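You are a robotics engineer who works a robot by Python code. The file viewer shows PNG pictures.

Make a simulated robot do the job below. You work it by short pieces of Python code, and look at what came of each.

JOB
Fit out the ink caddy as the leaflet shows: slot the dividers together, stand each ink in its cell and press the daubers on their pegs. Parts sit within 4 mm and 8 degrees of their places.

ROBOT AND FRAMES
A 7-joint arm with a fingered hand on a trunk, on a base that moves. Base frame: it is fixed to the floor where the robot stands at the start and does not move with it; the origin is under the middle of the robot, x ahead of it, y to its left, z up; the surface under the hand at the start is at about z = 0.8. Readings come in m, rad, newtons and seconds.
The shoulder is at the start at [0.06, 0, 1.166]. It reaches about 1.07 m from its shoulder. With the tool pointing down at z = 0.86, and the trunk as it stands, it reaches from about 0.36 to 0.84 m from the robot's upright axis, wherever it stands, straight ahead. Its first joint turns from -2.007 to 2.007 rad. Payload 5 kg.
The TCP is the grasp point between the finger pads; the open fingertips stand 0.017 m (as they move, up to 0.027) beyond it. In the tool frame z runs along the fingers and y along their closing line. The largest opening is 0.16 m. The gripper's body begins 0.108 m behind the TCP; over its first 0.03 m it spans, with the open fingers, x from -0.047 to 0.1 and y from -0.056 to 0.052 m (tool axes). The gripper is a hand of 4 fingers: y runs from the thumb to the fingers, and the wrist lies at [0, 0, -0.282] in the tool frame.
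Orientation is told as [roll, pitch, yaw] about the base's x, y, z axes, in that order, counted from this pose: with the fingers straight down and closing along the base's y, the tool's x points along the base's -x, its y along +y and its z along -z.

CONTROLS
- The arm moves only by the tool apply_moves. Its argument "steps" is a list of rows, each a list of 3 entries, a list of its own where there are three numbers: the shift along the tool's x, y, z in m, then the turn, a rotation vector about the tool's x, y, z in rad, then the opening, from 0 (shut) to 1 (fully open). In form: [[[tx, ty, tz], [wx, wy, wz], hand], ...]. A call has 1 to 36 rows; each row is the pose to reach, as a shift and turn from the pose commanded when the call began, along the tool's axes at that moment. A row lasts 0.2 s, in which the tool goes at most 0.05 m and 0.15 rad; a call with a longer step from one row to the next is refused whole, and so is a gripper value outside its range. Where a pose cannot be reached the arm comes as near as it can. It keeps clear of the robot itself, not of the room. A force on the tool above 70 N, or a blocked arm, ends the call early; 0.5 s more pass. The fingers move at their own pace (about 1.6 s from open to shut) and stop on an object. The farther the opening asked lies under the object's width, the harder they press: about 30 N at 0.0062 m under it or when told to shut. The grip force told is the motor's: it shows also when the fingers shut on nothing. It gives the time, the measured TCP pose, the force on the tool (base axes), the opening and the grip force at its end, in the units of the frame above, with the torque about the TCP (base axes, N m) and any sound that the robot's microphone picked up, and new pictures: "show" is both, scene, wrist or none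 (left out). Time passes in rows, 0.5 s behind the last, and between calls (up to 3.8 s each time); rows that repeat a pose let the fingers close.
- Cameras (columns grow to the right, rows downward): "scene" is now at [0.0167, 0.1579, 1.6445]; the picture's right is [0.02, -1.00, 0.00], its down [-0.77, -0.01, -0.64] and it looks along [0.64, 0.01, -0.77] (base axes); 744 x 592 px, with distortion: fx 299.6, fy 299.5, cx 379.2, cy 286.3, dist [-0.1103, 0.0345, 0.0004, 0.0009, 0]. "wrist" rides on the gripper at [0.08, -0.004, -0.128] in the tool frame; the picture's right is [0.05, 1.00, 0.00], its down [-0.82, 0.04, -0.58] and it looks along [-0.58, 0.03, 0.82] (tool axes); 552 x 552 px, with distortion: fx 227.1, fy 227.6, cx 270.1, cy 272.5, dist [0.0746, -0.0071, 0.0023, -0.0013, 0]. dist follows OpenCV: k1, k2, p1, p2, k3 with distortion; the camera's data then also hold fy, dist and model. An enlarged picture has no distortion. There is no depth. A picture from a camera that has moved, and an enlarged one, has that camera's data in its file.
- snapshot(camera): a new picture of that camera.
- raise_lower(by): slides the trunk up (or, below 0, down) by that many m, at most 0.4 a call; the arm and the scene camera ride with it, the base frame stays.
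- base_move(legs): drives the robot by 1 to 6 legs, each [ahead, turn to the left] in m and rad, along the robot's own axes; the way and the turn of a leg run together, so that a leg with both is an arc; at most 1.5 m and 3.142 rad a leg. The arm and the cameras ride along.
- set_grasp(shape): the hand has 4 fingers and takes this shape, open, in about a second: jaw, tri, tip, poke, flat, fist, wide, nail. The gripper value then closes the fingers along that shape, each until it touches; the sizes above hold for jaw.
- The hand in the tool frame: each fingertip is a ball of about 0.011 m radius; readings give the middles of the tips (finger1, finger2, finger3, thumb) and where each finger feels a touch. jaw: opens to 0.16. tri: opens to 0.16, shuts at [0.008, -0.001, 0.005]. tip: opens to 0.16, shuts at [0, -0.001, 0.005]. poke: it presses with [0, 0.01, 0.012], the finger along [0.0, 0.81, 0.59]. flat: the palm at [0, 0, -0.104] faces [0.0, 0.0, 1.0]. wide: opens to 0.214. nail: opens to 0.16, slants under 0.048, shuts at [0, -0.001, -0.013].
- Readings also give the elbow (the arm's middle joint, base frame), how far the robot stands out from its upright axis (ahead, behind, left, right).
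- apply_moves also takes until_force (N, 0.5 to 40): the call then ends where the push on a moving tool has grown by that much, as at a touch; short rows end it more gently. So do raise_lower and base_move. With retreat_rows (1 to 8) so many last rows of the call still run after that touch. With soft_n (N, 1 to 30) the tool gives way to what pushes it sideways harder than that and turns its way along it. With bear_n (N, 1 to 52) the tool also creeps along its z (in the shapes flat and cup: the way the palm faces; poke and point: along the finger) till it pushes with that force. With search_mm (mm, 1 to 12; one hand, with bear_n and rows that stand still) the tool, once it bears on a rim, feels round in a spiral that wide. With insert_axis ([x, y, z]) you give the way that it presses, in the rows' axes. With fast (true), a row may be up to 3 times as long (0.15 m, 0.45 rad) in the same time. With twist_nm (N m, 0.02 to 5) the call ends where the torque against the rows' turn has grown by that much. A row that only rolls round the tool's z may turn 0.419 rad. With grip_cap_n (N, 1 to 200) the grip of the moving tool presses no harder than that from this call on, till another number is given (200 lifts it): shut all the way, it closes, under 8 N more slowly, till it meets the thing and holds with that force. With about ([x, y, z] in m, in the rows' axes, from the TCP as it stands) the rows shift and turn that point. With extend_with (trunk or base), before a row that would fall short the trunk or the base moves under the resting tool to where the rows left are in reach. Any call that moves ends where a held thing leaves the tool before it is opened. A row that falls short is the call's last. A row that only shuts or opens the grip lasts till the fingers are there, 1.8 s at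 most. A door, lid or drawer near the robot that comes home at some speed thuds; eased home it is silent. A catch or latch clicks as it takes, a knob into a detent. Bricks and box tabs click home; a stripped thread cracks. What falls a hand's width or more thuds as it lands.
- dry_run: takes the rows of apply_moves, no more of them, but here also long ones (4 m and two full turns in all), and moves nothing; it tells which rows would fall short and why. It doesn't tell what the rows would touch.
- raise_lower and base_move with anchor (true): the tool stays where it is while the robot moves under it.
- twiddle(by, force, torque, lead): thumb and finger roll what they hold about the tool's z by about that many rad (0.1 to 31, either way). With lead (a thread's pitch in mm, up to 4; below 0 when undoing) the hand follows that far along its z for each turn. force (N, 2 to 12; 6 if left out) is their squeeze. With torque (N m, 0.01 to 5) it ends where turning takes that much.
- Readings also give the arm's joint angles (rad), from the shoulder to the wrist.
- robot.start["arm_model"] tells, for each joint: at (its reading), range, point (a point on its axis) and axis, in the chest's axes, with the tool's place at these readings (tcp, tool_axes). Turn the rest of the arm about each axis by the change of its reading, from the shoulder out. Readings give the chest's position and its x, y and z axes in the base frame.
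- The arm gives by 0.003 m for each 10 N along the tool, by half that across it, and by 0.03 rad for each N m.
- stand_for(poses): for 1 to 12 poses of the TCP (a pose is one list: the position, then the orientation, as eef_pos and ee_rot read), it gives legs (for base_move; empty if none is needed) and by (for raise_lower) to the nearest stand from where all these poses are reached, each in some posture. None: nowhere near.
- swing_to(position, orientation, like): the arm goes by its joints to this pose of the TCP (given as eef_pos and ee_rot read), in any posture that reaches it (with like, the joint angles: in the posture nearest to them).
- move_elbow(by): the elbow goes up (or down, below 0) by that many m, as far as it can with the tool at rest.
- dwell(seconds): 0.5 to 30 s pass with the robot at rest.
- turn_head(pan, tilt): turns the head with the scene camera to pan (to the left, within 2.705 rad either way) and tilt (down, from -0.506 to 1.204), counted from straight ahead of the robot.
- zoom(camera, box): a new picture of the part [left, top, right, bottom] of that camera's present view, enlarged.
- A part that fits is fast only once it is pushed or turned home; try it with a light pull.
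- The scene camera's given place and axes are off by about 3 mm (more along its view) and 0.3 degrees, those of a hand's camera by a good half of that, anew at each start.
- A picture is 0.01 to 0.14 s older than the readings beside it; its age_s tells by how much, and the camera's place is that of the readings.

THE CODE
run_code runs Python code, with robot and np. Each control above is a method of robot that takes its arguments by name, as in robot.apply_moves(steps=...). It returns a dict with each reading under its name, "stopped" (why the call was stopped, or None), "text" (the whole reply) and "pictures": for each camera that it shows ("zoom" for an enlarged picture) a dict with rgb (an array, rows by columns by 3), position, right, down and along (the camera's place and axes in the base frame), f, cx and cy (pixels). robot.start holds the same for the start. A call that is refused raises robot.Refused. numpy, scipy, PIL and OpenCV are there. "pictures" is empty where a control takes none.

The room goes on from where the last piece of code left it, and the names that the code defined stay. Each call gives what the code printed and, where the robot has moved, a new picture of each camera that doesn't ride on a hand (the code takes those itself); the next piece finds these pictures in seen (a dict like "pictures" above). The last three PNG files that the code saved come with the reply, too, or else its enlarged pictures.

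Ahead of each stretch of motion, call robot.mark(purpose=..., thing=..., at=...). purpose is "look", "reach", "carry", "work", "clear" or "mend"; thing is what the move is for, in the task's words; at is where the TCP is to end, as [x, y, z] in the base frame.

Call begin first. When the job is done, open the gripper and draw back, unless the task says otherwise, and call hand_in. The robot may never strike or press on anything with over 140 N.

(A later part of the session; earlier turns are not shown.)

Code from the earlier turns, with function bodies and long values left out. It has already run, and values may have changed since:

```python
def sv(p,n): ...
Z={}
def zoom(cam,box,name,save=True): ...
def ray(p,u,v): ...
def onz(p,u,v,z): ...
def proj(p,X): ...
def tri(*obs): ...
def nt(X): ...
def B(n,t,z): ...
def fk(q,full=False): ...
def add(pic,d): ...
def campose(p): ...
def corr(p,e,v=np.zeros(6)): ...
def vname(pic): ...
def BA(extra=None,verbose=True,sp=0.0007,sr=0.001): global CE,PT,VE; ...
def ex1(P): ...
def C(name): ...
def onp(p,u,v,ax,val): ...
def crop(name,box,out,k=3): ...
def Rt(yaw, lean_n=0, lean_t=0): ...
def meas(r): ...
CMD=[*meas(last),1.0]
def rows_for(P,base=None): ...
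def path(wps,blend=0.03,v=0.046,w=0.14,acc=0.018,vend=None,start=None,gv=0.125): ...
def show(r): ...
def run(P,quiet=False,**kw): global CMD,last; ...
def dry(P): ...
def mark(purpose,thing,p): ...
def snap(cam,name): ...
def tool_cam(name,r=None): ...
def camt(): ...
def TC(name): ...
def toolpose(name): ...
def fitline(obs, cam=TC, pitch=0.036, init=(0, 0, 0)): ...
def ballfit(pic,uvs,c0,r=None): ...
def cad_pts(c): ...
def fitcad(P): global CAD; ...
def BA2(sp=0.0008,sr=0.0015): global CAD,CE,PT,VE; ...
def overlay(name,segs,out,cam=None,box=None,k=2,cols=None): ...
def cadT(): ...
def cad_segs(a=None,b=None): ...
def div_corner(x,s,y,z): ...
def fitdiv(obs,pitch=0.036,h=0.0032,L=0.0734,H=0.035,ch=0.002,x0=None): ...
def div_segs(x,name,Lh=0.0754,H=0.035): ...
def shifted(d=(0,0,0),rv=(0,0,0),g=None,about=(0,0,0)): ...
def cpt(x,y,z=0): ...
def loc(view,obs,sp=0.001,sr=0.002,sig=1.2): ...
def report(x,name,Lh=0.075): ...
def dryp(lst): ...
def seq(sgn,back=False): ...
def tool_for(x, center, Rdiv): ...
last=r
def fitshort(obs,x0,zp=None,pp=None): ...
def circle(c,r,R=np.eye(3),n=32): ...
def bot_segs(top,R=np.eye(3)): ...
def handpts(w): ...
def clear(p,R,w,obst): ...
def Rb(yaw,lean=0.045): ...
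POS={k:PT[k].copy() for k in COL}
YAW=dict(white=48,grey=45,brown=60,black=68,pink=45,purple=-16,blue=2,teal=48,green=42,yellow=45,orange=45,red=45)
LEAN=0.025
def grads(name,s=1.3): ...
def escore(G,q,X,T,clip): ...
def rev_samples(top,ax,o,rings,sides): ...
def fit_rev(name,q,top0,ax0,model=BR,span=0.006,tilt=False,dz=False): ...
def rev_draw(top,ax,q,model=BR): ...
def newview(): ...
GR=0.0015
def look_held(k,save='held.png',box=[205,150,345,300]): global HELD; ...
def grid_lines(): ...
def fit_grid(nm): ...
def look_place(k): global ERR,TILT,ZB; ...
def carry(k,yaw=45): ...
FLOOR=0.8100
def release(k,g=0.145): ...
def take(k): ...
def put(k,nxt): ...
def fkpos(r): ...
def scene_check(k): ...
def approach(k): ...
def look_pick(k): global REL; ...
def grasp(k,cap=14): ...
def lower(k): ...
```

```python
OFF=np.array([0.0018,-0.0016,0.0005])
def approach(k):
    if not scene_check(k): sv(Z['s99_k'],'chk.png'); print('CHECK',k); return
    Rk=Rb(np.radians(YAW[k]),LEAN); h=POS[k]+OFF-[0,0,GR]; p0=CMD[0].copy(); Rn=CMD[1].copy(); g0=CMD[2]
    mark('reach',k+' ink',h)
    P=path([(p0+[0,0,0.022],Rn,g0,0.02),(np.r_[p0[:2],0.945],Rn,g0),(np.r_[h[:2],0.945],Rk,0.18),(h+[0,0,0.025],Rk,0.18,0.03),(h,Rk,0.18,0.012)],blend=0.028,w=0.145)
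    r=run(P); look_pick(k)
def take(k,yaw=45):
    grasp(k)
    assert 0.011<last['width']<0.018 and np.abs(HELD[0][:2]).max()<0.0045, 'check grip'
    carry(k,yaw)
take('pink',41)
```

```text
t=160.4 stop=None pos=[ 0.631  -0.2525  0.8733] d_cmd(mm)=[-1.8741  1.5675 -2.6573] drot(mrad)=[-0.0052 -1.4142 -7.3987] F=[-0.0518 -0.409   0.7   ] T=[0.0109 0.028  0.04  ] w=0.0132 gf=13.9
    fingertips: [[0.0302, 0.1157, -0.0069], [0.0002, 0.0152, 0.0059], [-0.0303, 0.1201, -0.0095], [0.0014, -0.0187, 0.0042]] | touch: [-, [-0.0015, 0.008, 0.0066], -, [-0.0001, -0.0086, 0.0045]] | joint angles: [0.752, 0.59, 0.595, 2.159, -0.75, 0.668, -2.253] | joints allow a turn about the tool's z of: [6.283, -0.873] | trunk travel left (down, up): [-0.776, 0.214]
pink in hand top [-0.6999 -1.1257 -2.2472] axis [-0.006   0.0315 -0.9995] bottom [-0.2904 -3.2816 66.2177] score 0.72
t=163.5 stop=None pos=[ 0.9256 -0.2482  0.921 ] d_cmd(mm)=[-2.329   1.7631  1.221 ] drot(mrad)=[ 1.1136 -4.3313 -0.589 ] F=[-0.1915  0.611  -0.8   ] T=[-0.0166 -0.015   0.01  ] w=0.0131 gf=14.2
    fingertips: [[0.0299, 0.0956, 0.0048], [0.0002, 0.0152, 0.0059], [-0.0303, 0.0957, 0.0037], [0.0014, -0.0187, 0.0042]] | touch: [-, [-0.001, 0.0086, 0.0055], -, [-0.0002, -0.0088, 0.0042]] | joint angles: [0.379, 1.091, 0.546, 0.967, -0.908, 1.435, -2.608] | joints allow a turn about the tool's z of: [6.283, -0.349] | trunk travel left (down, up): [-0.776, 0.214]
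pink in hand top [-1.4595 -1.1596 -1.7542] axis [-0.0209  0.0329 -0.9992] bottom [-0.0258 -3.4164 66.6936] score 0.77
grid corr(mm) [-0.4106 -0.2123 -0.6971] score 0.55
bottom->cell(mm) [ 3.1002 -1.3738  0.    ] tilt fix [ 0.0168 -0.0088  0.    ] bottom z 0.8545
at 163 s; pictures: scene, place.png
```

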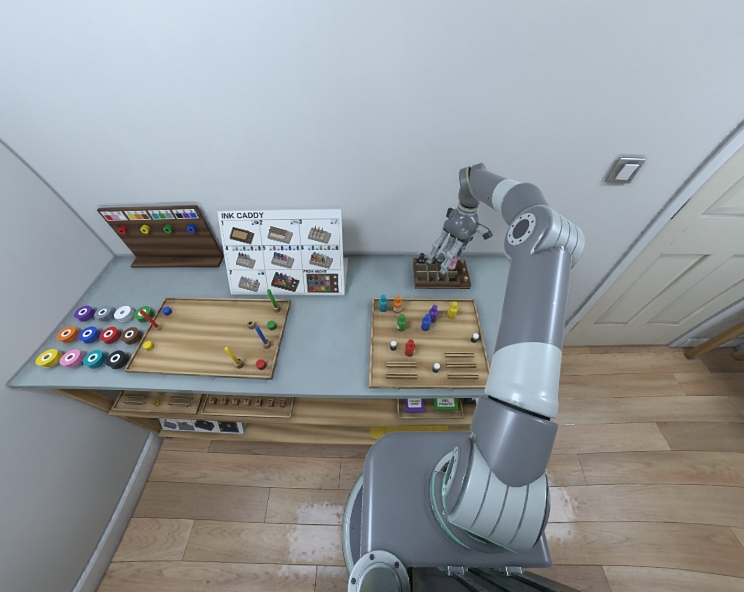

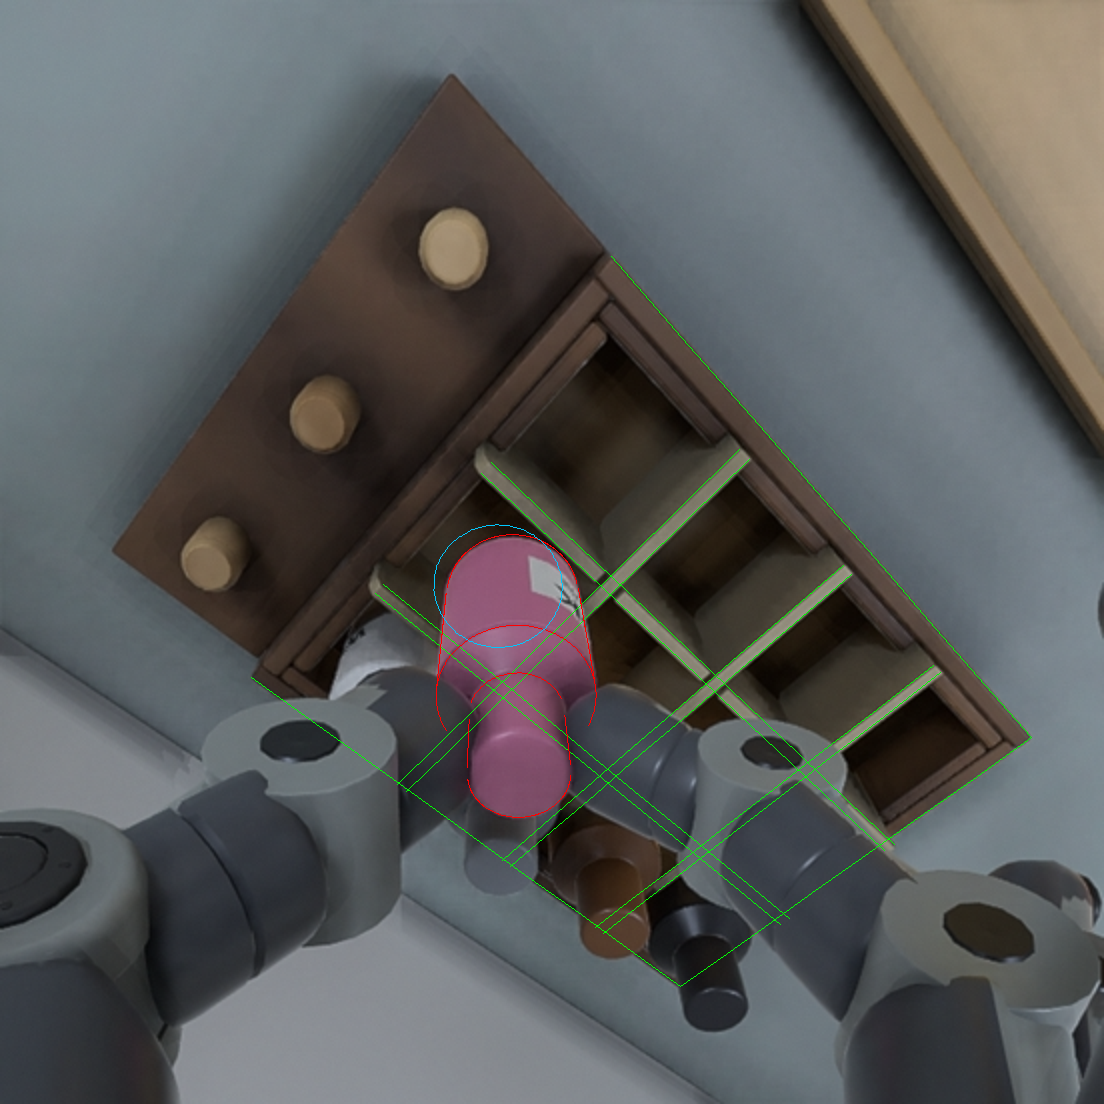

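```python
put('pink','purple')
```

```text
t=166.5 stop=stopped in row 13: the force on the tool changed by as much as was asked; the commanded pose now lies on the row's line, as far along as the tool got pos=[ 0.9286 -0.2523  0.8758] d_cmd(mm)=[0. 0. 0.] drot(mrad)=[0. 0. 0.] F=[0. 0. 2.] T=[ 0.0021 -0.0223  0.01  ] w=0.0131 gf=14.3
    fingertips: [[0.0299, 0.0956, 0.0048], [0.0002, 0.0152, 0.0059], [-0.0303, 0.0957, 0.0037], [0.0014, -0.0187, 0.0042]] | touch: [-, [-0.0019, 0.008, 0.006], -, [0.0, -0.0093, 0.0043]] | joint angles: [0.374, 1.159, 0.534, 0.949, -0.902, 1.37, -2.587] | joints allow a turn about the tool's z of: [6.283, -0.349] | trunk travel left (down, up): [-0.774, 0.216] | stopped in row 13: the force on the tool changed by as much as was asked; the commanded pose now lies on the row's line, as far along as the tool got
cap top z 0.8784
released 0.0234 0.1 None
scene check purple [ 0.0504 -0.5794  0.    ] 0.79
t=171.0 stop=None pos=[ 0.7333 -0.1655  0.8772] d_cmd(mm)=[1.1506 2.0158 2.1604] drot(mrad)=[ 0.4239  5.0814 -2.7448] F=[ 0.5696  0.6368 -0.3   ] T=[-0.0036 -0.0093 -0.01  ] w=0.029 gf=0.0
    fingertips: [[0.0296, 0.1247, -0.0148], [0.0005, 0.0243, 0.0063], [-0.0294, 0.1222, -0.0115], [0.0, -0.0269, 0.004]] | joint angles: [0.382, 0.677, 0.438, 1.887, -0.604, 0.77, -1.199] | joints allow a turn about the tool's z of: [6.109, -2.094] | trunk travel left (down, up): [-0.774, 0.216]
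purple seen-map(mm) [-0.688  -0.2834  0.    ] score 0.85 rel [-1.9762 -1.012  -1.574 ]
at 171 s; pictures: scene, pick.png, s_c.png
```

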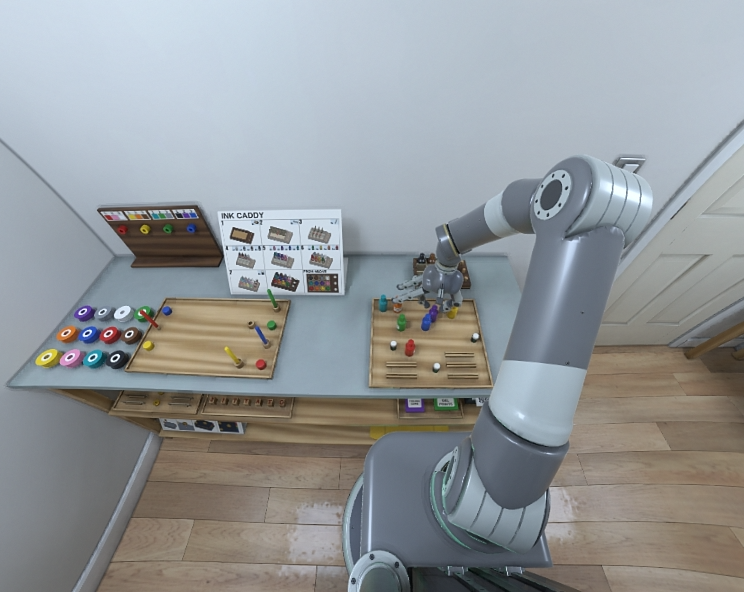

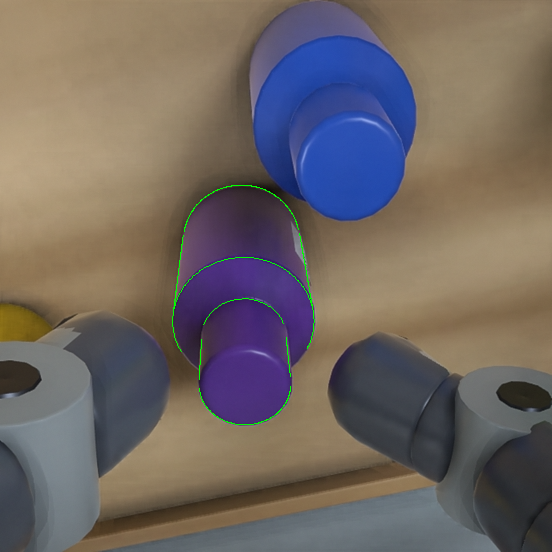

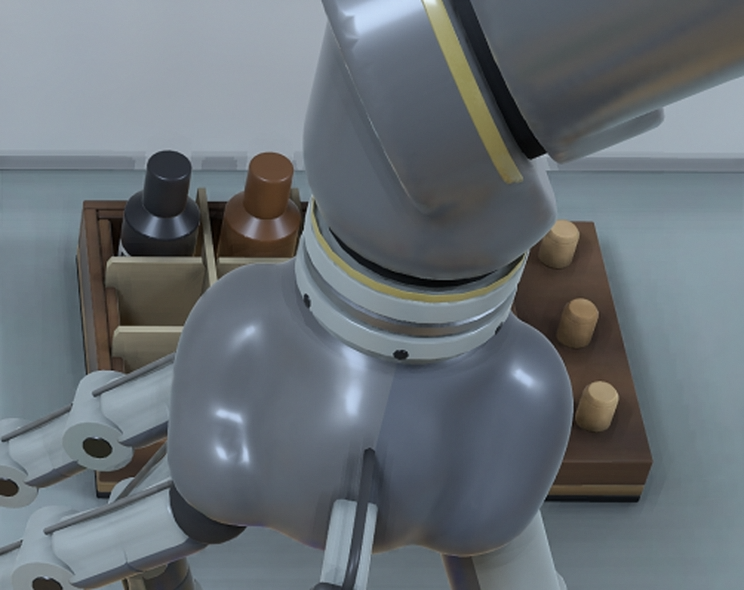

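```python
take('purple')
```

```text
t=172.7 stop=None pos=[ 0.7309 -0.1681  0.8748] d_cmd(mm)=[0.7188 0.4236 1.9122] drot(mrad)=[-0.13    3.1596 -2.7458] F=[0.1088 0.2796 0.3   ] T=[0.   0.   0.01] w=0.0142 gf=14.3
    fingertips: [[0.0303, 0.1102, -0.0043], [0.001, 0.0158, 0.0063], [-0.0301, 0.1118, -0.0044], [-0.0004, -0.0177, 0.0028]] | touch: [-, [-0.0008, 0.0079, 0.0055], -, [0.0006, -0.0083, 0.0039]] | joint angles: [0.386, 0.677, 0.436, 1.894, -0.604, 0.761, -1.199] | joints allow a turn about the tool's z of: [6.109, -2.094] | trunk travel left (down, up): [-0.774, 0.216]
purple in hand top [ 0.3926 -0.9073 -1.4039] axis [ 0.0023  0.0198 -0.9998] bottom [ 0.2357 -2.2603 67.0826] score 0.78
t=176.0 stop=None pos=[ 0.9294 -0.2126  0.9222] d_cmd(mm)=[0.6245 1.9821 1.5819] drot(mrad)=[ 0.7097  2.1205 -2.3992] F=[ 0.0414 -0.4453 -0.5   ] T=[ 0.0316 -0.0016  0.    ] w=0.0143 gf=13.3
    fingertips: [[0.0301, 0.0957, 0.0042], [0.001, 0.0158, 0.0063], [-0.0301, 0.095, 0.0038], [-0.0004, -0.0177, 0.0028]] | touch: [-, [-0.0004, 0.008, 0.0048], -, [-0.0003, -0.008, 0.0042]] | joint angles: [0.323, 1.096, 0.539, 0.953, -0.906, 1.45, -2.639] | joints allow a turn about the tool's z of: [6.283, -0.349] | trunk travel left (down, up): [-0.774, 0.216]
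purple in hand top [ 0.2247 -0.878  -1.8742] axis [-0.0064  0.0214 -0.9997] bottom [ 0.6661 -2.3471 66.6087] score 0.81
grid corr(mm) [ 0.9293 -0.622  -0.0021] score 0.64
bottom->cell(mm) [ 0.8207 -0.9986  0.    ] tilt fix [ 0.0003 -0.0119  0.    ] bottom z 0.8546
at 176 s; pictures: scene, place.png
```

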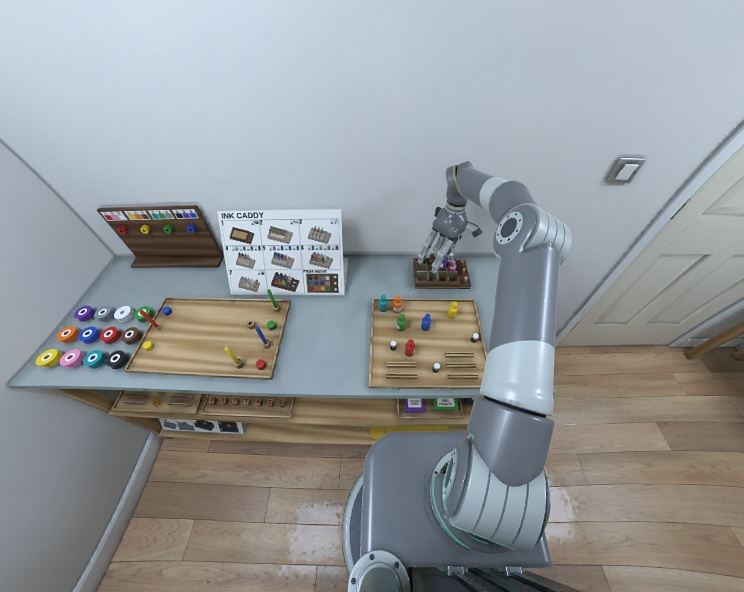

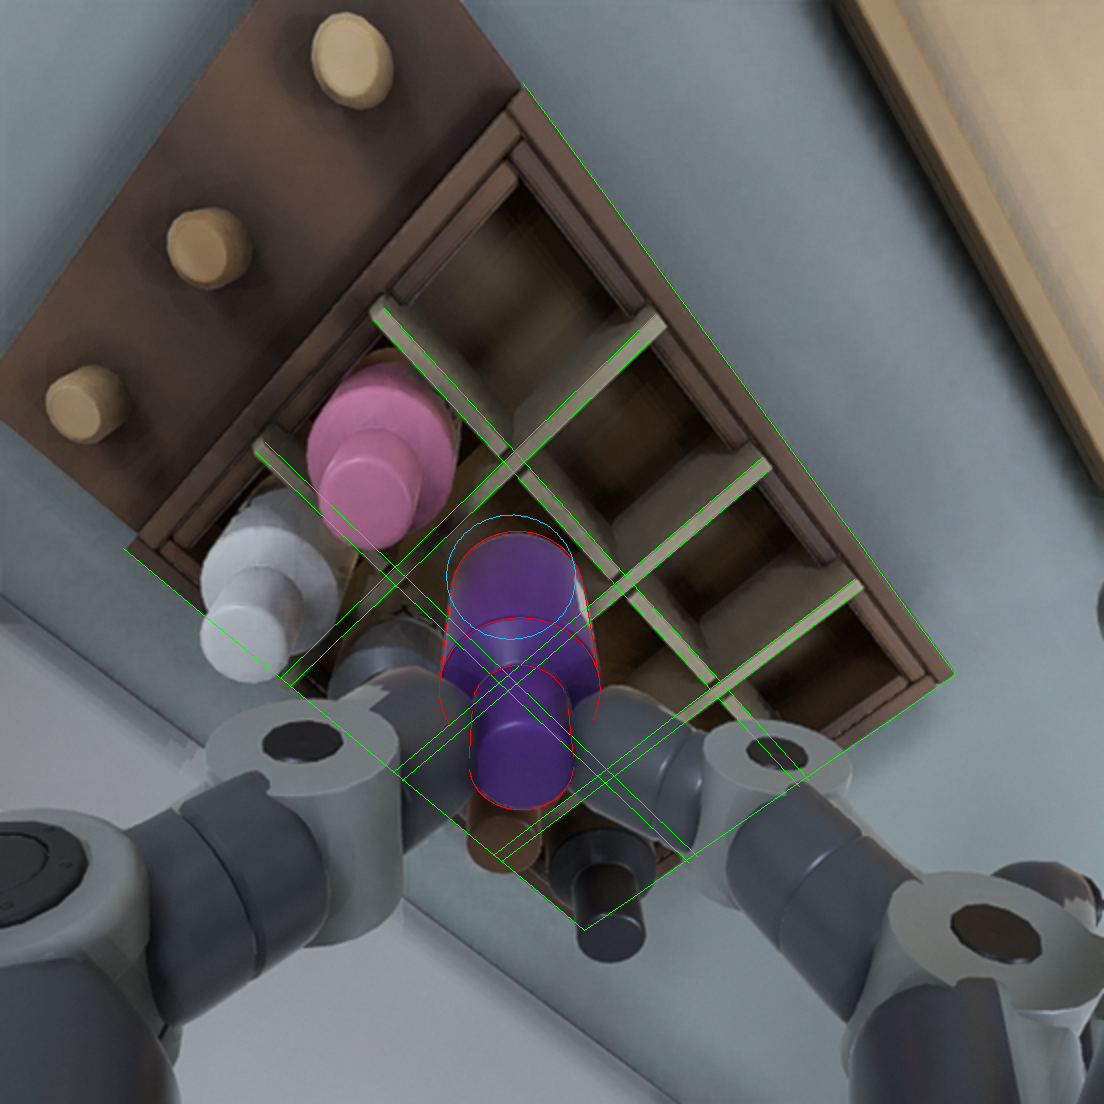

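```python
def release(k,g=0.135):
    mark('clear',k+' ink',CMD[0]); r=run([shifted(g=g)],quiet=True); print('released',r['width'],r['finger_force'],r.get('touch'))
OFF=np.array([0.001,-0.0016,0.0])
put('purple','blue')
```

```text
t=179.4 stop=stopped in row 14: the force on the tool changed by as much as was asked; the commanded pose now lies on the row's line, as far along as the tool got pos=[ 0.9303 -0.2153  0.8781] d_cmd(mm)=[0. 0. 0.] drot(mrad)=[0. 0. 0.] F=[0.2175 0.5592 1.5   ] T=[0.0368 0.0393 0.02  ] w=0.0146 gf=14.2
    fingertips: [[0.0301, 0.0957, 0.0042], [0.001, 0.0158, 0.0063], [-0.0301, 0.095, 0.0038], [-0.0004, -0.0177, 0.0028]] | touch: [-, [-0.0003, 0.0085, 0.0048], -, [-0.0003, -0.0082, 0.0039]] | joint angles: [0.319, 1.157, 0.529, 0.949, -0.899, 1.379, -2.611] | joints allow a turn about the tool's z of: [6.283, -0.349] | trunk travel left (down, up): [-0.774, 0.216] | stopped in row 14: the force on the tool changed by as much as was asked; the commanded pose now lies on the row's line, as far along as the tool got
cap top z 0.8801
released 0.021 0.1 None
scene check blue [-0.2266 -0.3447  0.    ] 0.94
t=183.5 stop=None pos=[ 0.6975 -0.143   0.8734] d_cmd(mm)=[ 0.1447 -0.2581 -1.3487] drot(mrad)=[-7.0647  1.7577 -0.8996] F=[-0.4142  0.5903 -0.4   ] T=[-0.0482 -0.0135  0.01  ] w=0.0285 gf=0.1
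    fingertips: [[0.0298, 0.1229, -0.0128], [0.0001, 0.0242, 0.0062], [-0.0304, 0.1224, -0.0118], [0.0001, -0.026, 0.0042]] | joint angles: [0.361, 0.63, 0.452, 2.0, -0.616, 0.707, -1.412] | joints allow a turn about the tool's z of: [6.283, -1.92] | trunk travel left (down, up): [-0.774, 0.216]
blue seen-map(mm) [-0.1451 -1.3509  0.    ] score 0.9 rel [-0.5943  1.6823  3.3342]
at 183 s; pictures: scene, pick.png, s_c.png
```

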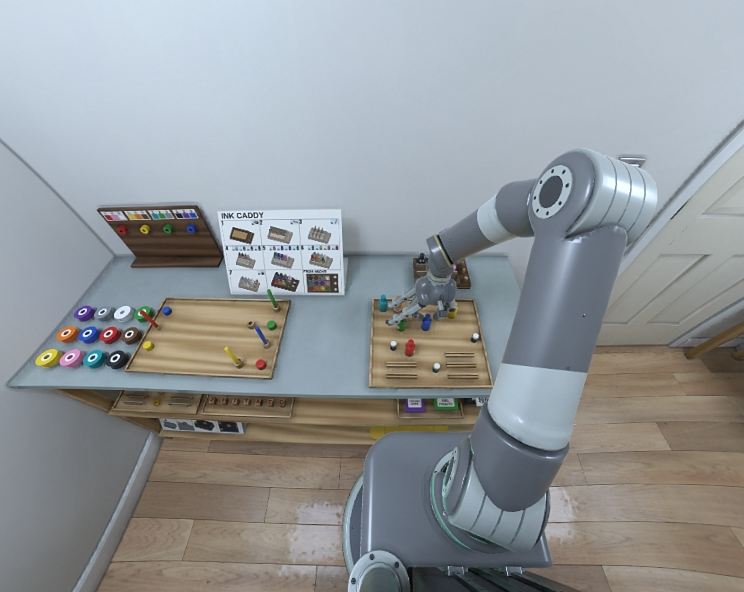

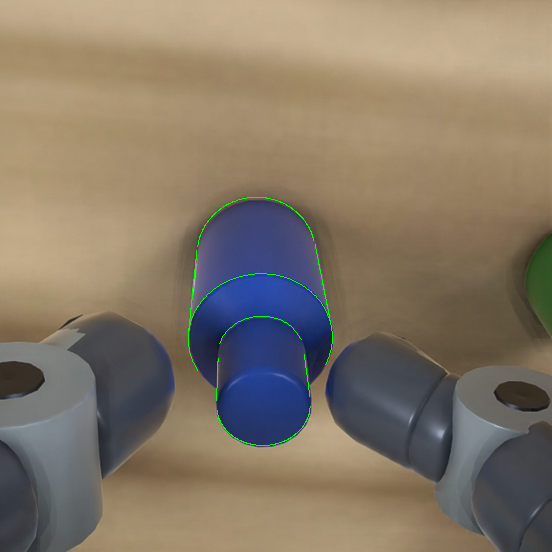

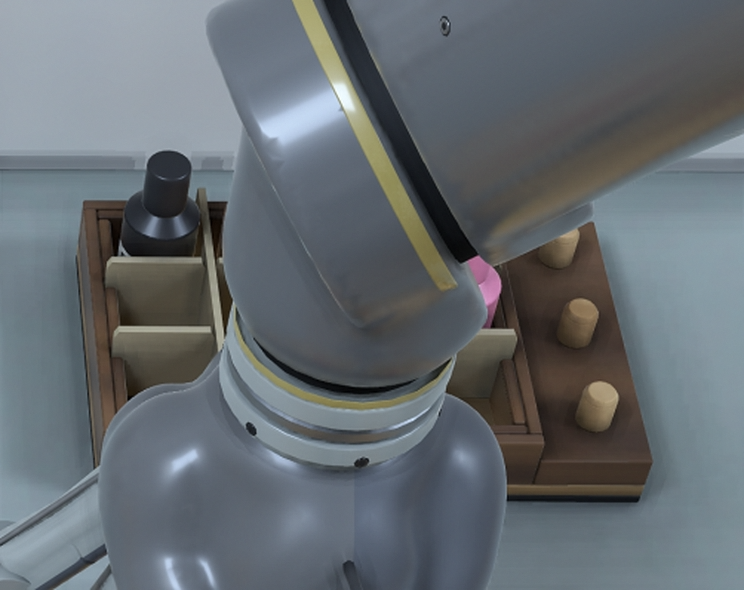

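```python
take('blue')
```

```text
t=185.1 stop=None pos=[ 0.6973 -0.1412  0.8751] d_cmd(mm)=[ 0.5735 -0.1592 -0.9326] drot(mrad)=[-6.9958 -0.2411 -0.9066] F=[-0.8388  0.3263  1.    ] T=[-0.0073 -0.0186  0.02  ] w=0.0143 gf=13.7
    fingertips: [[0.0303, 0.1109, -0.0033], [0.0002, 0.0145, 0.0059], [-0.0299, 0.1098, -0.0035], [0.0003, -0.019, 0.0032]] | touch: [-, [0.0, 0.0082, 0.0051], -, [0.0006, -0.0089, 0.0036]] | joint angles: [0.358, 0.627, 0.454, 2.002, -0.616, 0.707, -1.408] | joints allow a turn about the tool's z of: [6.283, -1.92] | trunk travel left (down, up): [-0.774, 0.216]
blue in hand top [ 0.7999 -1.0045 -2.7242] axis [ 0.0107  0.0255 -0.9996] bottom [ 0.0641 -2.7482 65.7496] score 0.81
t=187.8 stop=None pos=[ 0.9259 -0.1781  0.9164] d_cmd(mm)=[-2.0688  0.4256 -2.8978] drot(mrad)=[-4.9402  3.5489 -5.3951] F=[ 0.2589  0.1139 -0.7   ] T=[0. 0. 0.] w=0.0144 gf=14.4
    fingertips: [[0.03, 0.0957, 0.0037], [0.0002, 0.0145, 0.0059], [-0.0296, 0.096, 0.0049], [0.0003, -0.019, 0.0032]] | touch: [-, [-0.0002, 0.0075, 0.0046], -, [0.0002, -0.0087, 0.0044]] | joint angles: [0.283, 1.082, 0.538, 0.995, -0.901, 1.422, -2.567] | joints allow a turn about the tool's z of: [6.283, -0.524] | trunk travel left (down, up): [-0.774, 0.216]
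blue in hand top [-0.6432 -1.0993 -2.0345] axis [-0.0083  0.0303 -0.9995] bottom [-0.0758 -3.173  66.4318] score 0.82
grid corr(mm) [ 0.4195  1.7695 -0.3359] score 0.69
bottom->cell(mm) [3.7361 0.3302 0.    ] tilt fix [ 0.0126 -0.0078  0.    ] bottom z 0.8499
at 188 s; pictures: scene, place.png
```

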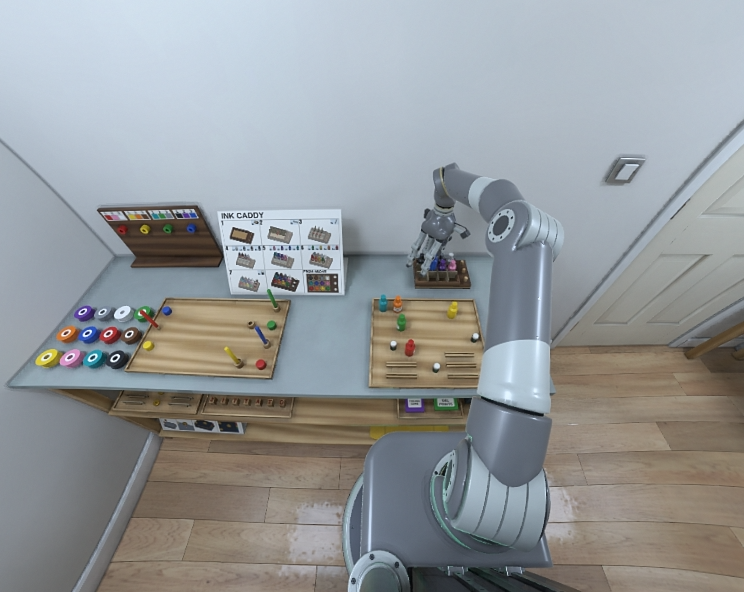

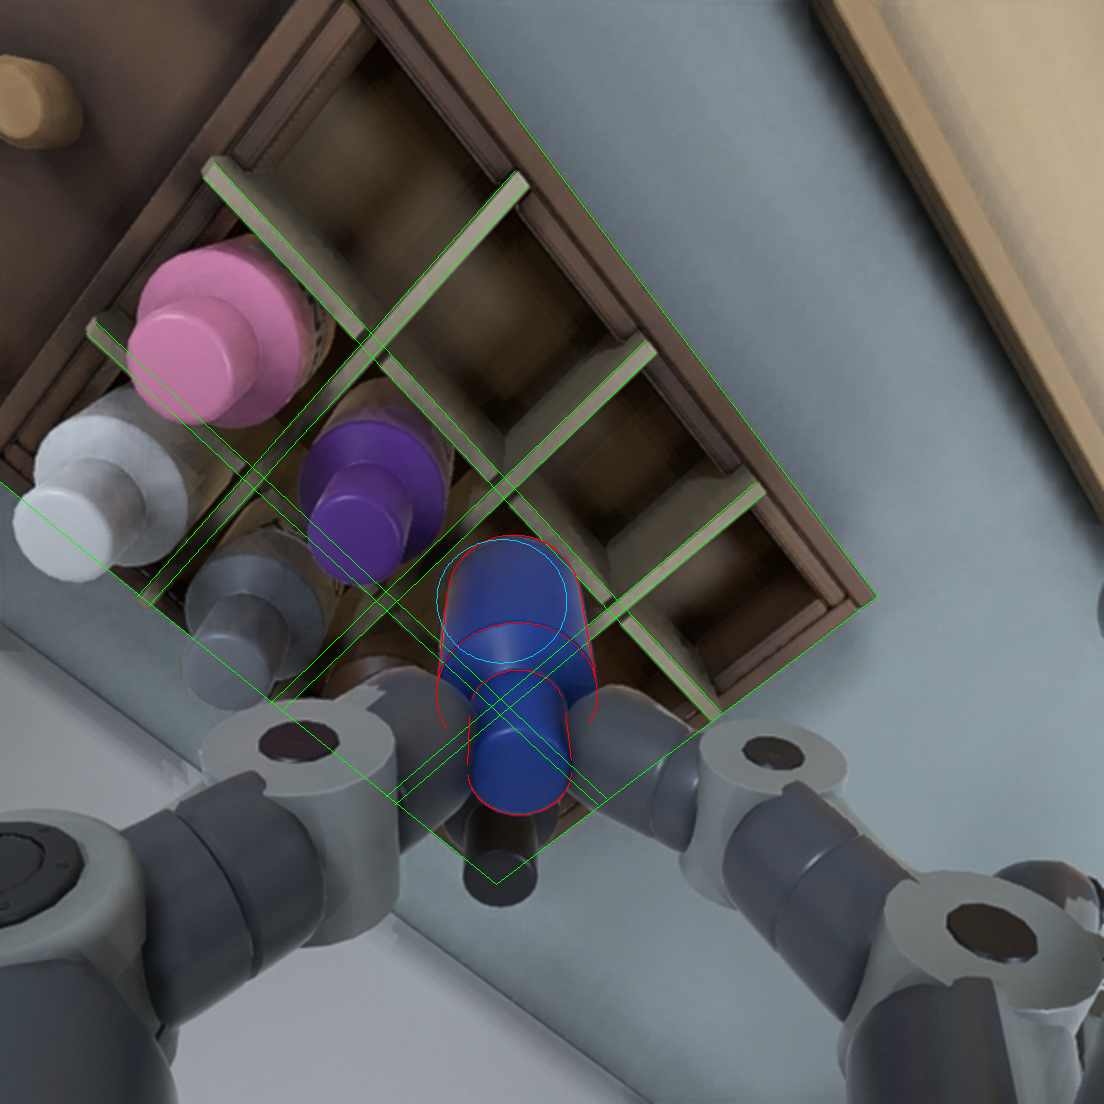

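```python
def lower(k):
    D=ZB-FLOOR; ax=np.array([-TILT[1],TILT[0],0]); E=ERR-0.014*ax; mark('carry',k+' ink',CMD[0]+E-[0,0,D]); g=ZB-0.8455
    zs=[(0.75,0.1*g),(1,0.45*g)]+[(1,z) for z in np.linspace(0.45*g,D-0.003,9)[1:]]+[(1,D-0.001),(1,D+0.0005),(1,D+0.002),(1,D+0.0035)]
    r=run([shifted(E*u-[0,0,z]) for u,z in zs],until_force=3)
    z=(meas(r)[0][2]+fkpos(r)[2])/2-HELD[0][2]; print('cap top z',round(z,4)); return z<0.8835
OFF=np.array([0.001,-0.001,0.0005])
put('blue','teal')
```

```text
t=191.2 stop=stopped in row 14: the force on the tool changed by as much as was asked; the commanded pose now lies on the row's line, as far along as the tool got pos=[ 0.932  -0.1779  0.8778] d_cmd(mm)=[0. 0. 0.] drot(mrad)=[0. 0. 0.] F=[-0.1295 -0.0569  0.8   ] T=[ 0.0093 -0.0036 -0.01  ] w=0.0144 gf=14.1
    fingertips: [[0.03, 0.0957, 0.0037], [-0.0006, 0.0155, 0.0059], [-0.0296, 0.096, 0.0049], [0.0003, -0.019, 0.0032]] | touch: [-, [-0.0007, 0.0077, 0.0044], -, [-0.0008, -0.009, 0.0044]] | joint angles: [0.267, 1.152, 0.525, 0.958, -0.899, 1.375, -2.55] | joints allow a turn about the tool's z of: [6.283, -0.524] | trunk travel left (down, up): [-0.774, 0.216] | stopped in row 14: the force on the tool changed by as much as was asked; the commanded pose now lies on the row's line, as far along as the tool got
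cap top z 0.8801
released 0.0204 0.0 None
scene check teal [ 0.1096 -0.3391  0.    ] 0.93
t=195.6 stop=None pos=[ 0.7691 -0.0042  0.8769] d_cmd(mm)=[-1.3349 -0.7771  1.9043] drot(mrad)=[2.0038 2.2327 3.242 ] F=[ 0.1501 -0.1657 -0.4   ] T=[-0.0145 -0.0373  0.    ] w=0.0267 gf=0.0
    fingertips: [[0.0296, 0.1251, -0.0151], [-0.0006, 0.0251, 0.0063], [-0.0304, 0.1246, -0.0151], [0.0003, -0.0268, 0.0048]] | joint angles: [0.18, 0.845, 0.602, 1.662, -0.833, 0.976, -2.007] | joints allow a turn about the tool's z of: [6.283, -1.047] | trunk travel left (down, up): [-0.774, 0.216]
teal seen-map(mm) [ 0.3984 -0.145   0.    ] score 0.84 rel [ 1.0306  2.0805 -0.6527]
at 196 s; pictures: scene, pick.png, s_c.png
```

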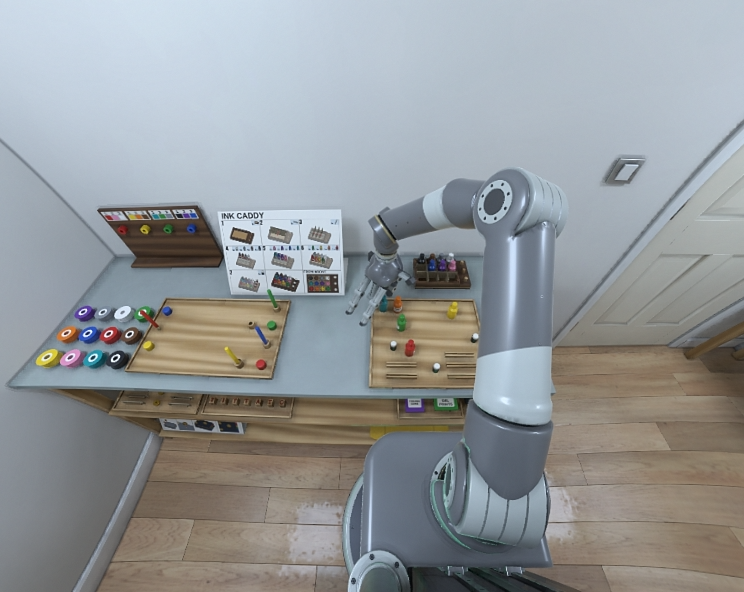

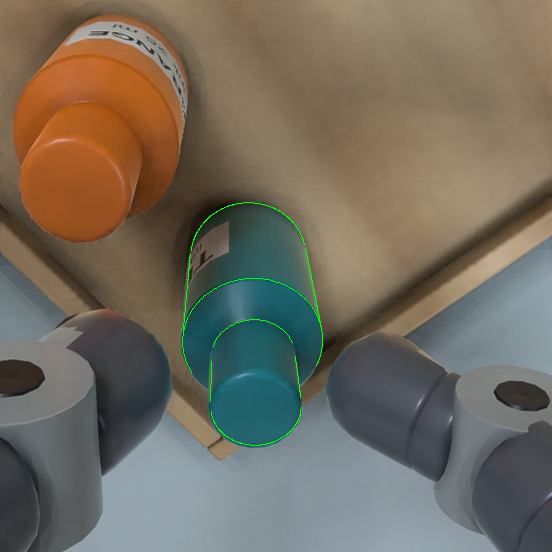

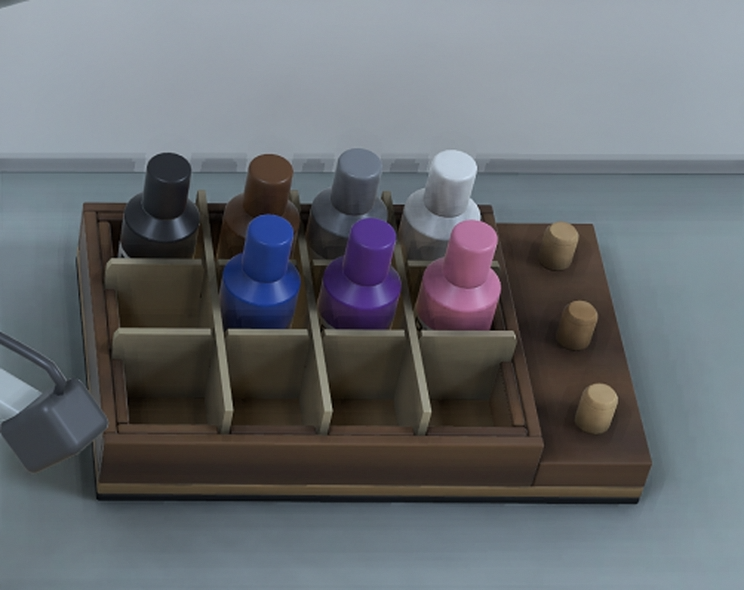

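```python
take('teal')
```

```text
t=197.2 stop=None pos=[ 0.7692 -0.0029  0.8731] d_cmd(mm)=[-2.267  -1.5011 -0.3888] drot(mrad)=[2.0038 2.2327 3.242 ] F=[-0.3728  0.145   0.4   ] T=[-0.0129 -0.0057  0.    ] w=0.012 gf=14.3
    fingertips: [[0.0305, 0.1089, -0.0029], [-0.0009, 0.0175, 0.0068], [-0.03, 0.1089, -0.0031], [-0.0005, -0.0171, 0.0038]] | touch: [-, [-0.0009, 0.0089, 0.0061], -, [0.0, -0.007, 0.0039]] | joint angles: [0.175, 0.85, 0.6, 1.66, -0.834, 0.972, -2.002] | joints allow a turn about the tool's z of: [6.283, -1.047] | trunk travel left (down, up): [-0.774, 0.216]
teal in hand top [-1.3275  1.0943 -2.2677] axis [-0.0136  0.0737 -0.9972] bottom [-0.3952 -3.9568 66.0395] score 0.75
t=199.9 stop=None pos=[ 0.9282 -0.142   0.9191] d_cmd(mm)=[ 1.6075  0.2428 -0.5178] drot(mrad)=[ 0.7152 -2.1186  7.6008] F=[-0.6524  0.2538 -0.5   ] T=[-0.0207  0.0295  0.    ] w=0.012 gf=14.4
    fingertips: [[0.0302, 0.0985, 0.0045], [-0.0009, 0.0175, 0.0068], [-0.03, 0.0952, 0.0053], [-0.0005, -0.0171, 0.0038]] | touch: [-, [-0.0012, 0.0087, 0.006], -, [-0.0005, -0.0081, 0.0035]] | joint angles: [0.229, 1.079, 0.525, 0.993, -0.876, 1.408, -2.536] | joints allow a turn about the tool's z of: [6.283, -0.524] | trunk travel left (down, up): [-0.774, 0.216]
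teal in hand top [-1.913   0.9033 -1.7568] axis [-0.0194  0.0762 -0.9969] bottom [-0.5855 -4.3147 66.5312] score 0.81
grid corr(mm) [ 0.5638 -0.6629 -0.7429] score 0.69
bottom->cell(mm) [-0.8708 -0.1547  0.    ] tilt fix [ 0.046   0.0264 -0.    ] bottom z 0.853
at 200 s; pictures: scene, place.png
```

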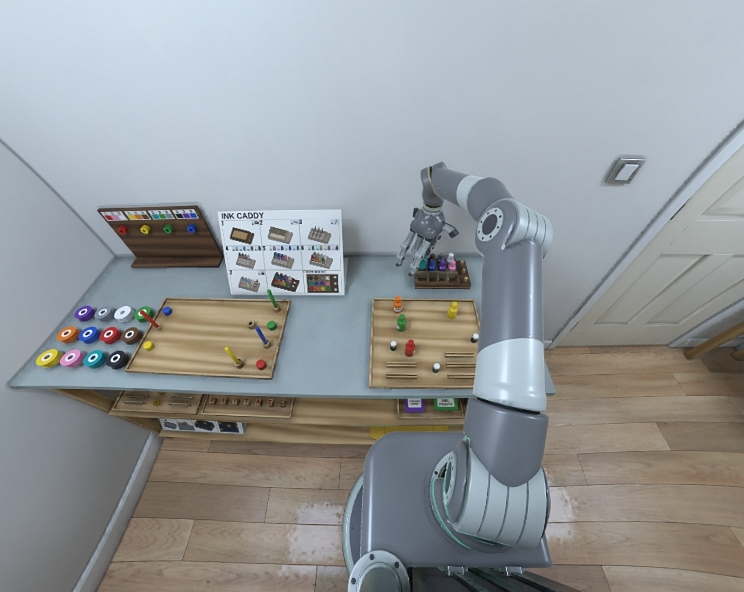

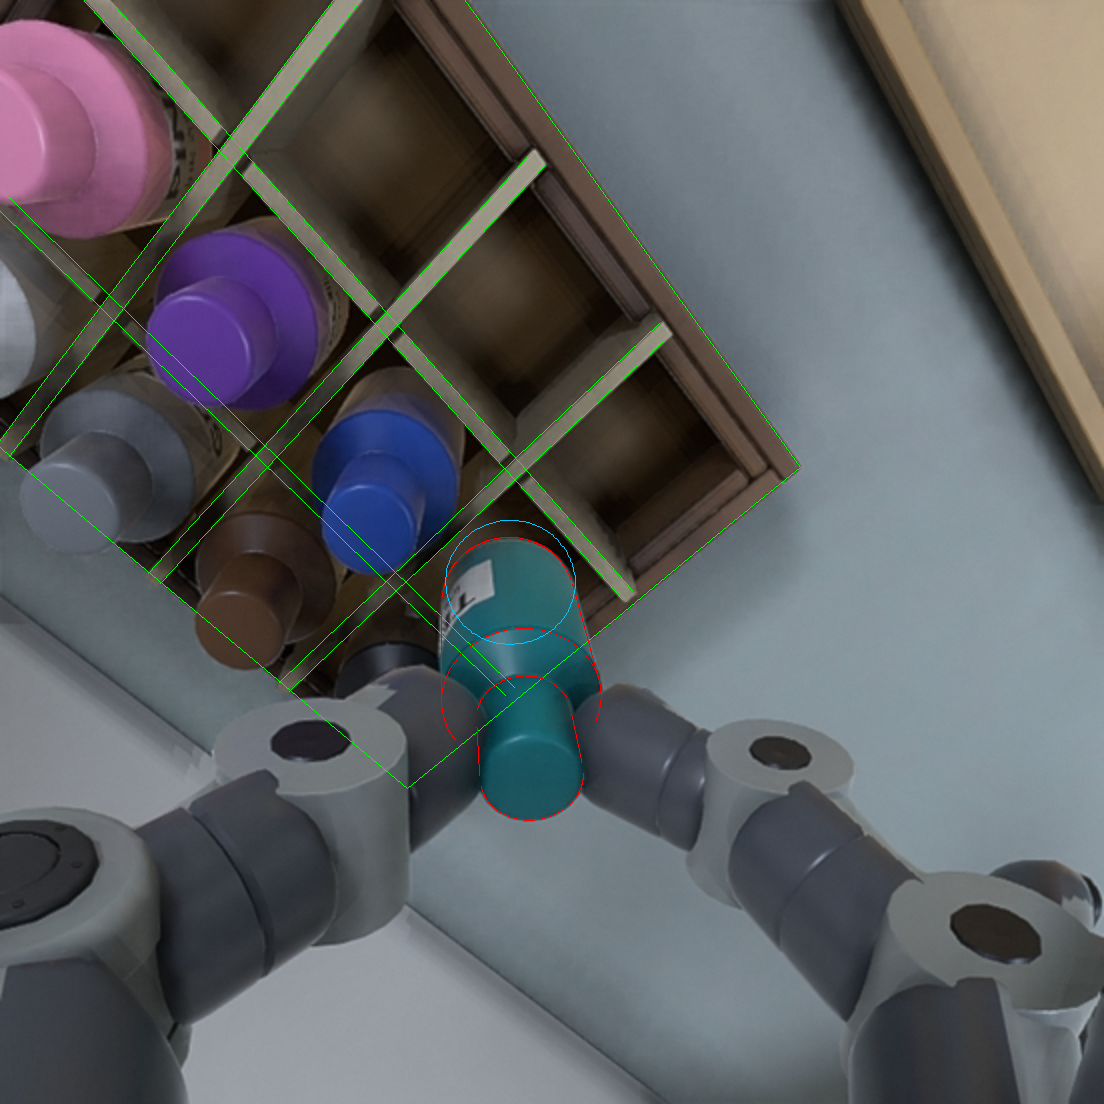

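```python
put('teal','green')
```

```text
t=203.3 stop=stopped in row 14: the force on the tool changed by as much as was asked; the commanded pose now lies on the row's line, as far along as the tool got pos=[ 0.9276 -0.1436  0.8771] d_cmd(mm)=[0. 0. 0.] drot(mrad)=[0. 0. 0.] F=[0.7405 0.2485 1.4   ] T=[ 0.0078 -0.0352  0.01  ] w=0.0123 gf=13.9
    fingertips: [[0.0305, 0.0953, 0.0047], [-0.0009, 0.0175, 0.0068], [-0.03, 0.0952, 0.0053], [-0.0005, -0.0171, 0.0038]] | touch: [-, [-0.0014, 0.0083, 0.0063], -, [-0.0002, -0.0086, 0.0042]] | joint angles: [0.23, 1.129, 0.517, 1.011, -0.867, 1.328, -2.498] | joints allow a turn about the tool's z of: [6.283, -0.524] | trunk travel left (down, up): [-0.775, 0.215] | stopped in row 14: the force on the tool changed by as much as was asked; the commanded pose now lies on the row's line, as far along as the tool got
cap top z 0.8787
released 0.0198 0.0 None
scene check green [0.25   0.3443 0.    ] 0.89
t=207.3 stop=None pos=[ 0.6937 -0.0618  0.874 ] d_cmd(mm)=[-0.7179  0.4922 -1.1292] drot(mrad)=[-1.4863 -1.3382 -0.0383] F=[-0.6317  0.0311  0.    ] T=[0.0166 0.015  0.02  ] w=0.0278 gf=0.1
    fingertips: [[0.0299, 0.1161, -0.0066], [-0.0008, 0.0249, 0.005], [-0.0294, 0.1251, -0.0152], [-0.0002, -0.027, 0.0038]] | joint angles: [0.278, 0.674, 0.559, 1.972, -0.731, 0.766, -1.888] | joints allow a turn about the tool's z of: [6.283, -1.396] | trunk travel left (down, up): [-0.775, 0.215]
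green seen-map(mm) [1.2082 0.0247 0.    ] score 0.78 rel [1.7029 0.9618 0.3646]
at 207 s; pictures: scene, pick.png, s_c.png
```

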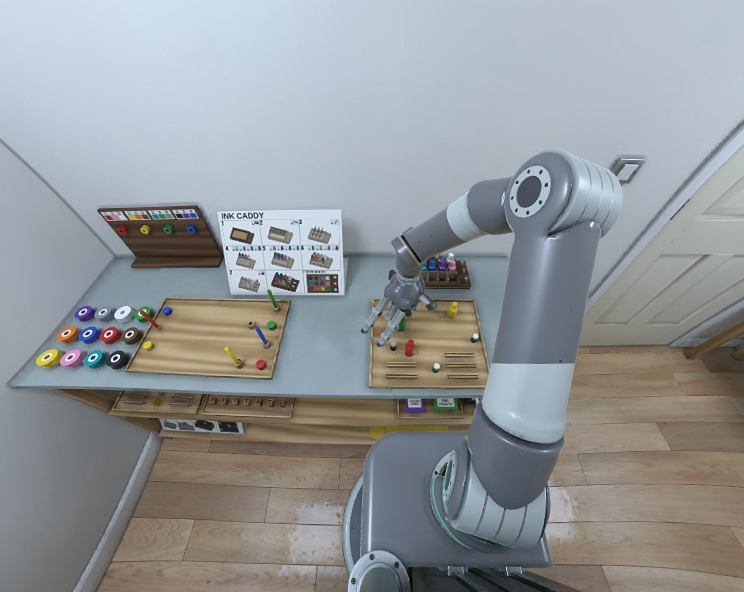

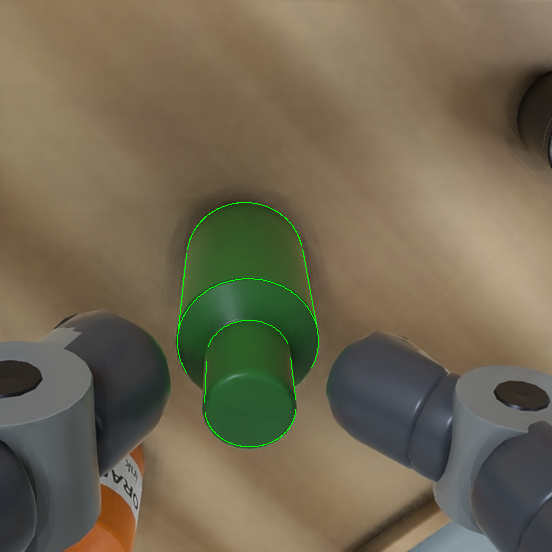

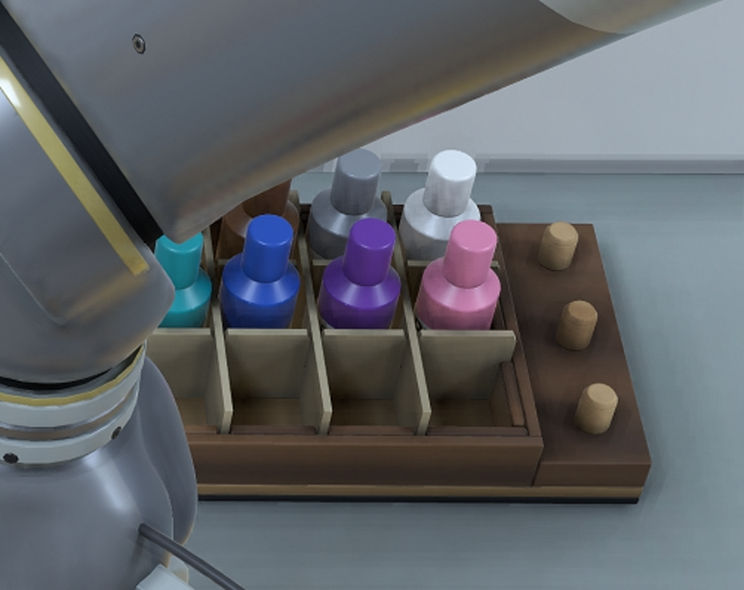

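```python
take('green',41)
```

```text
t=208.9 stop=None pos=[ 0.6945 -0.0599  0.8733] d_cmd(mm)=[-1.5662  1.4512 -1.0344] drot(mrad)=[-1.4863 -1.3382 -0.0383] F=[ 0.4297 -0.2745  0.7   ] T=[ 0.0238  0.0337 -0.01  ] w=0.0118 gf=14.1
    fingertips: [[0.0302, 0.11, -0.0029], [0.0002, 0.0167, 0.0062], [-0.03, 0.1114, -0.0036], [-0.0002, -0.0188, 0.0037]] | touch: [-, [0.0006, 0.0083, 0.006], -, [-0.0003, -0.0077, 0.004]] | joint angles: [0.272, 0.677, 0.557, 1.969, -0.733, 0.766, -1.885] | joints allow a turn about the tool's z of: [6.283, -1.396] | trunk travel left (down, up): [-0.775, 0.215]
green in hand top [ 0.1373 -0.3805 -2.4489] axis [-0.0064  0.0452 -0.999 ] bottom [ 0.5791 -3.4784 65.9796] score 0.72
t=211.8 stop=None pos=[ 0.8896 -0.2496  0.9196] d_cmd(mm)=[-3.0286 -0.1705  0.054 ] drot(mrad)=[ 1.6157  2.7184 -5.5865] F=[-0.321   0.5541 -0.6   ] T=[ 0.0129  0.0057 -0.01  ] w=0.0119 gf=14.0
    fingertips: [[0.0295, 0.0944, 0.0042], [0.0002, 0.0167, 0.0062], [-0.0296, 0.0968, 0.0041], [-0.0002, -0.0188, 0.0037]] | touch: [-, [-0.0005, 0.0081, 0.0063], -, [0.0, -0.0075, 0.0039]] | joint angles: [0.422, 0.988, 0.518, 1.176, -0.826, 1.309, -2.541] | joints allow a turn about the tool's z of: [6.283, -0.524] | trunk travel left (down, up): [-0.775, 0.215]
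green in hand top [-0.1878 -0.236  -2.3515] axis [-0.0101  0.0505 -0.9987] bottom [ 0.5071 -3.6954 66.0576] score 0.8
grid corr(mm) [ 0.3244 -0.1144 -0.4635] score 0.36
bottom->cell(mm) [ 3.9727 -0.3098  0.    ] tilt fix [ 0.0227  0.0087 -0.    ] bottom z 0.8538
at 212 s; pictures: scene, place.png
```

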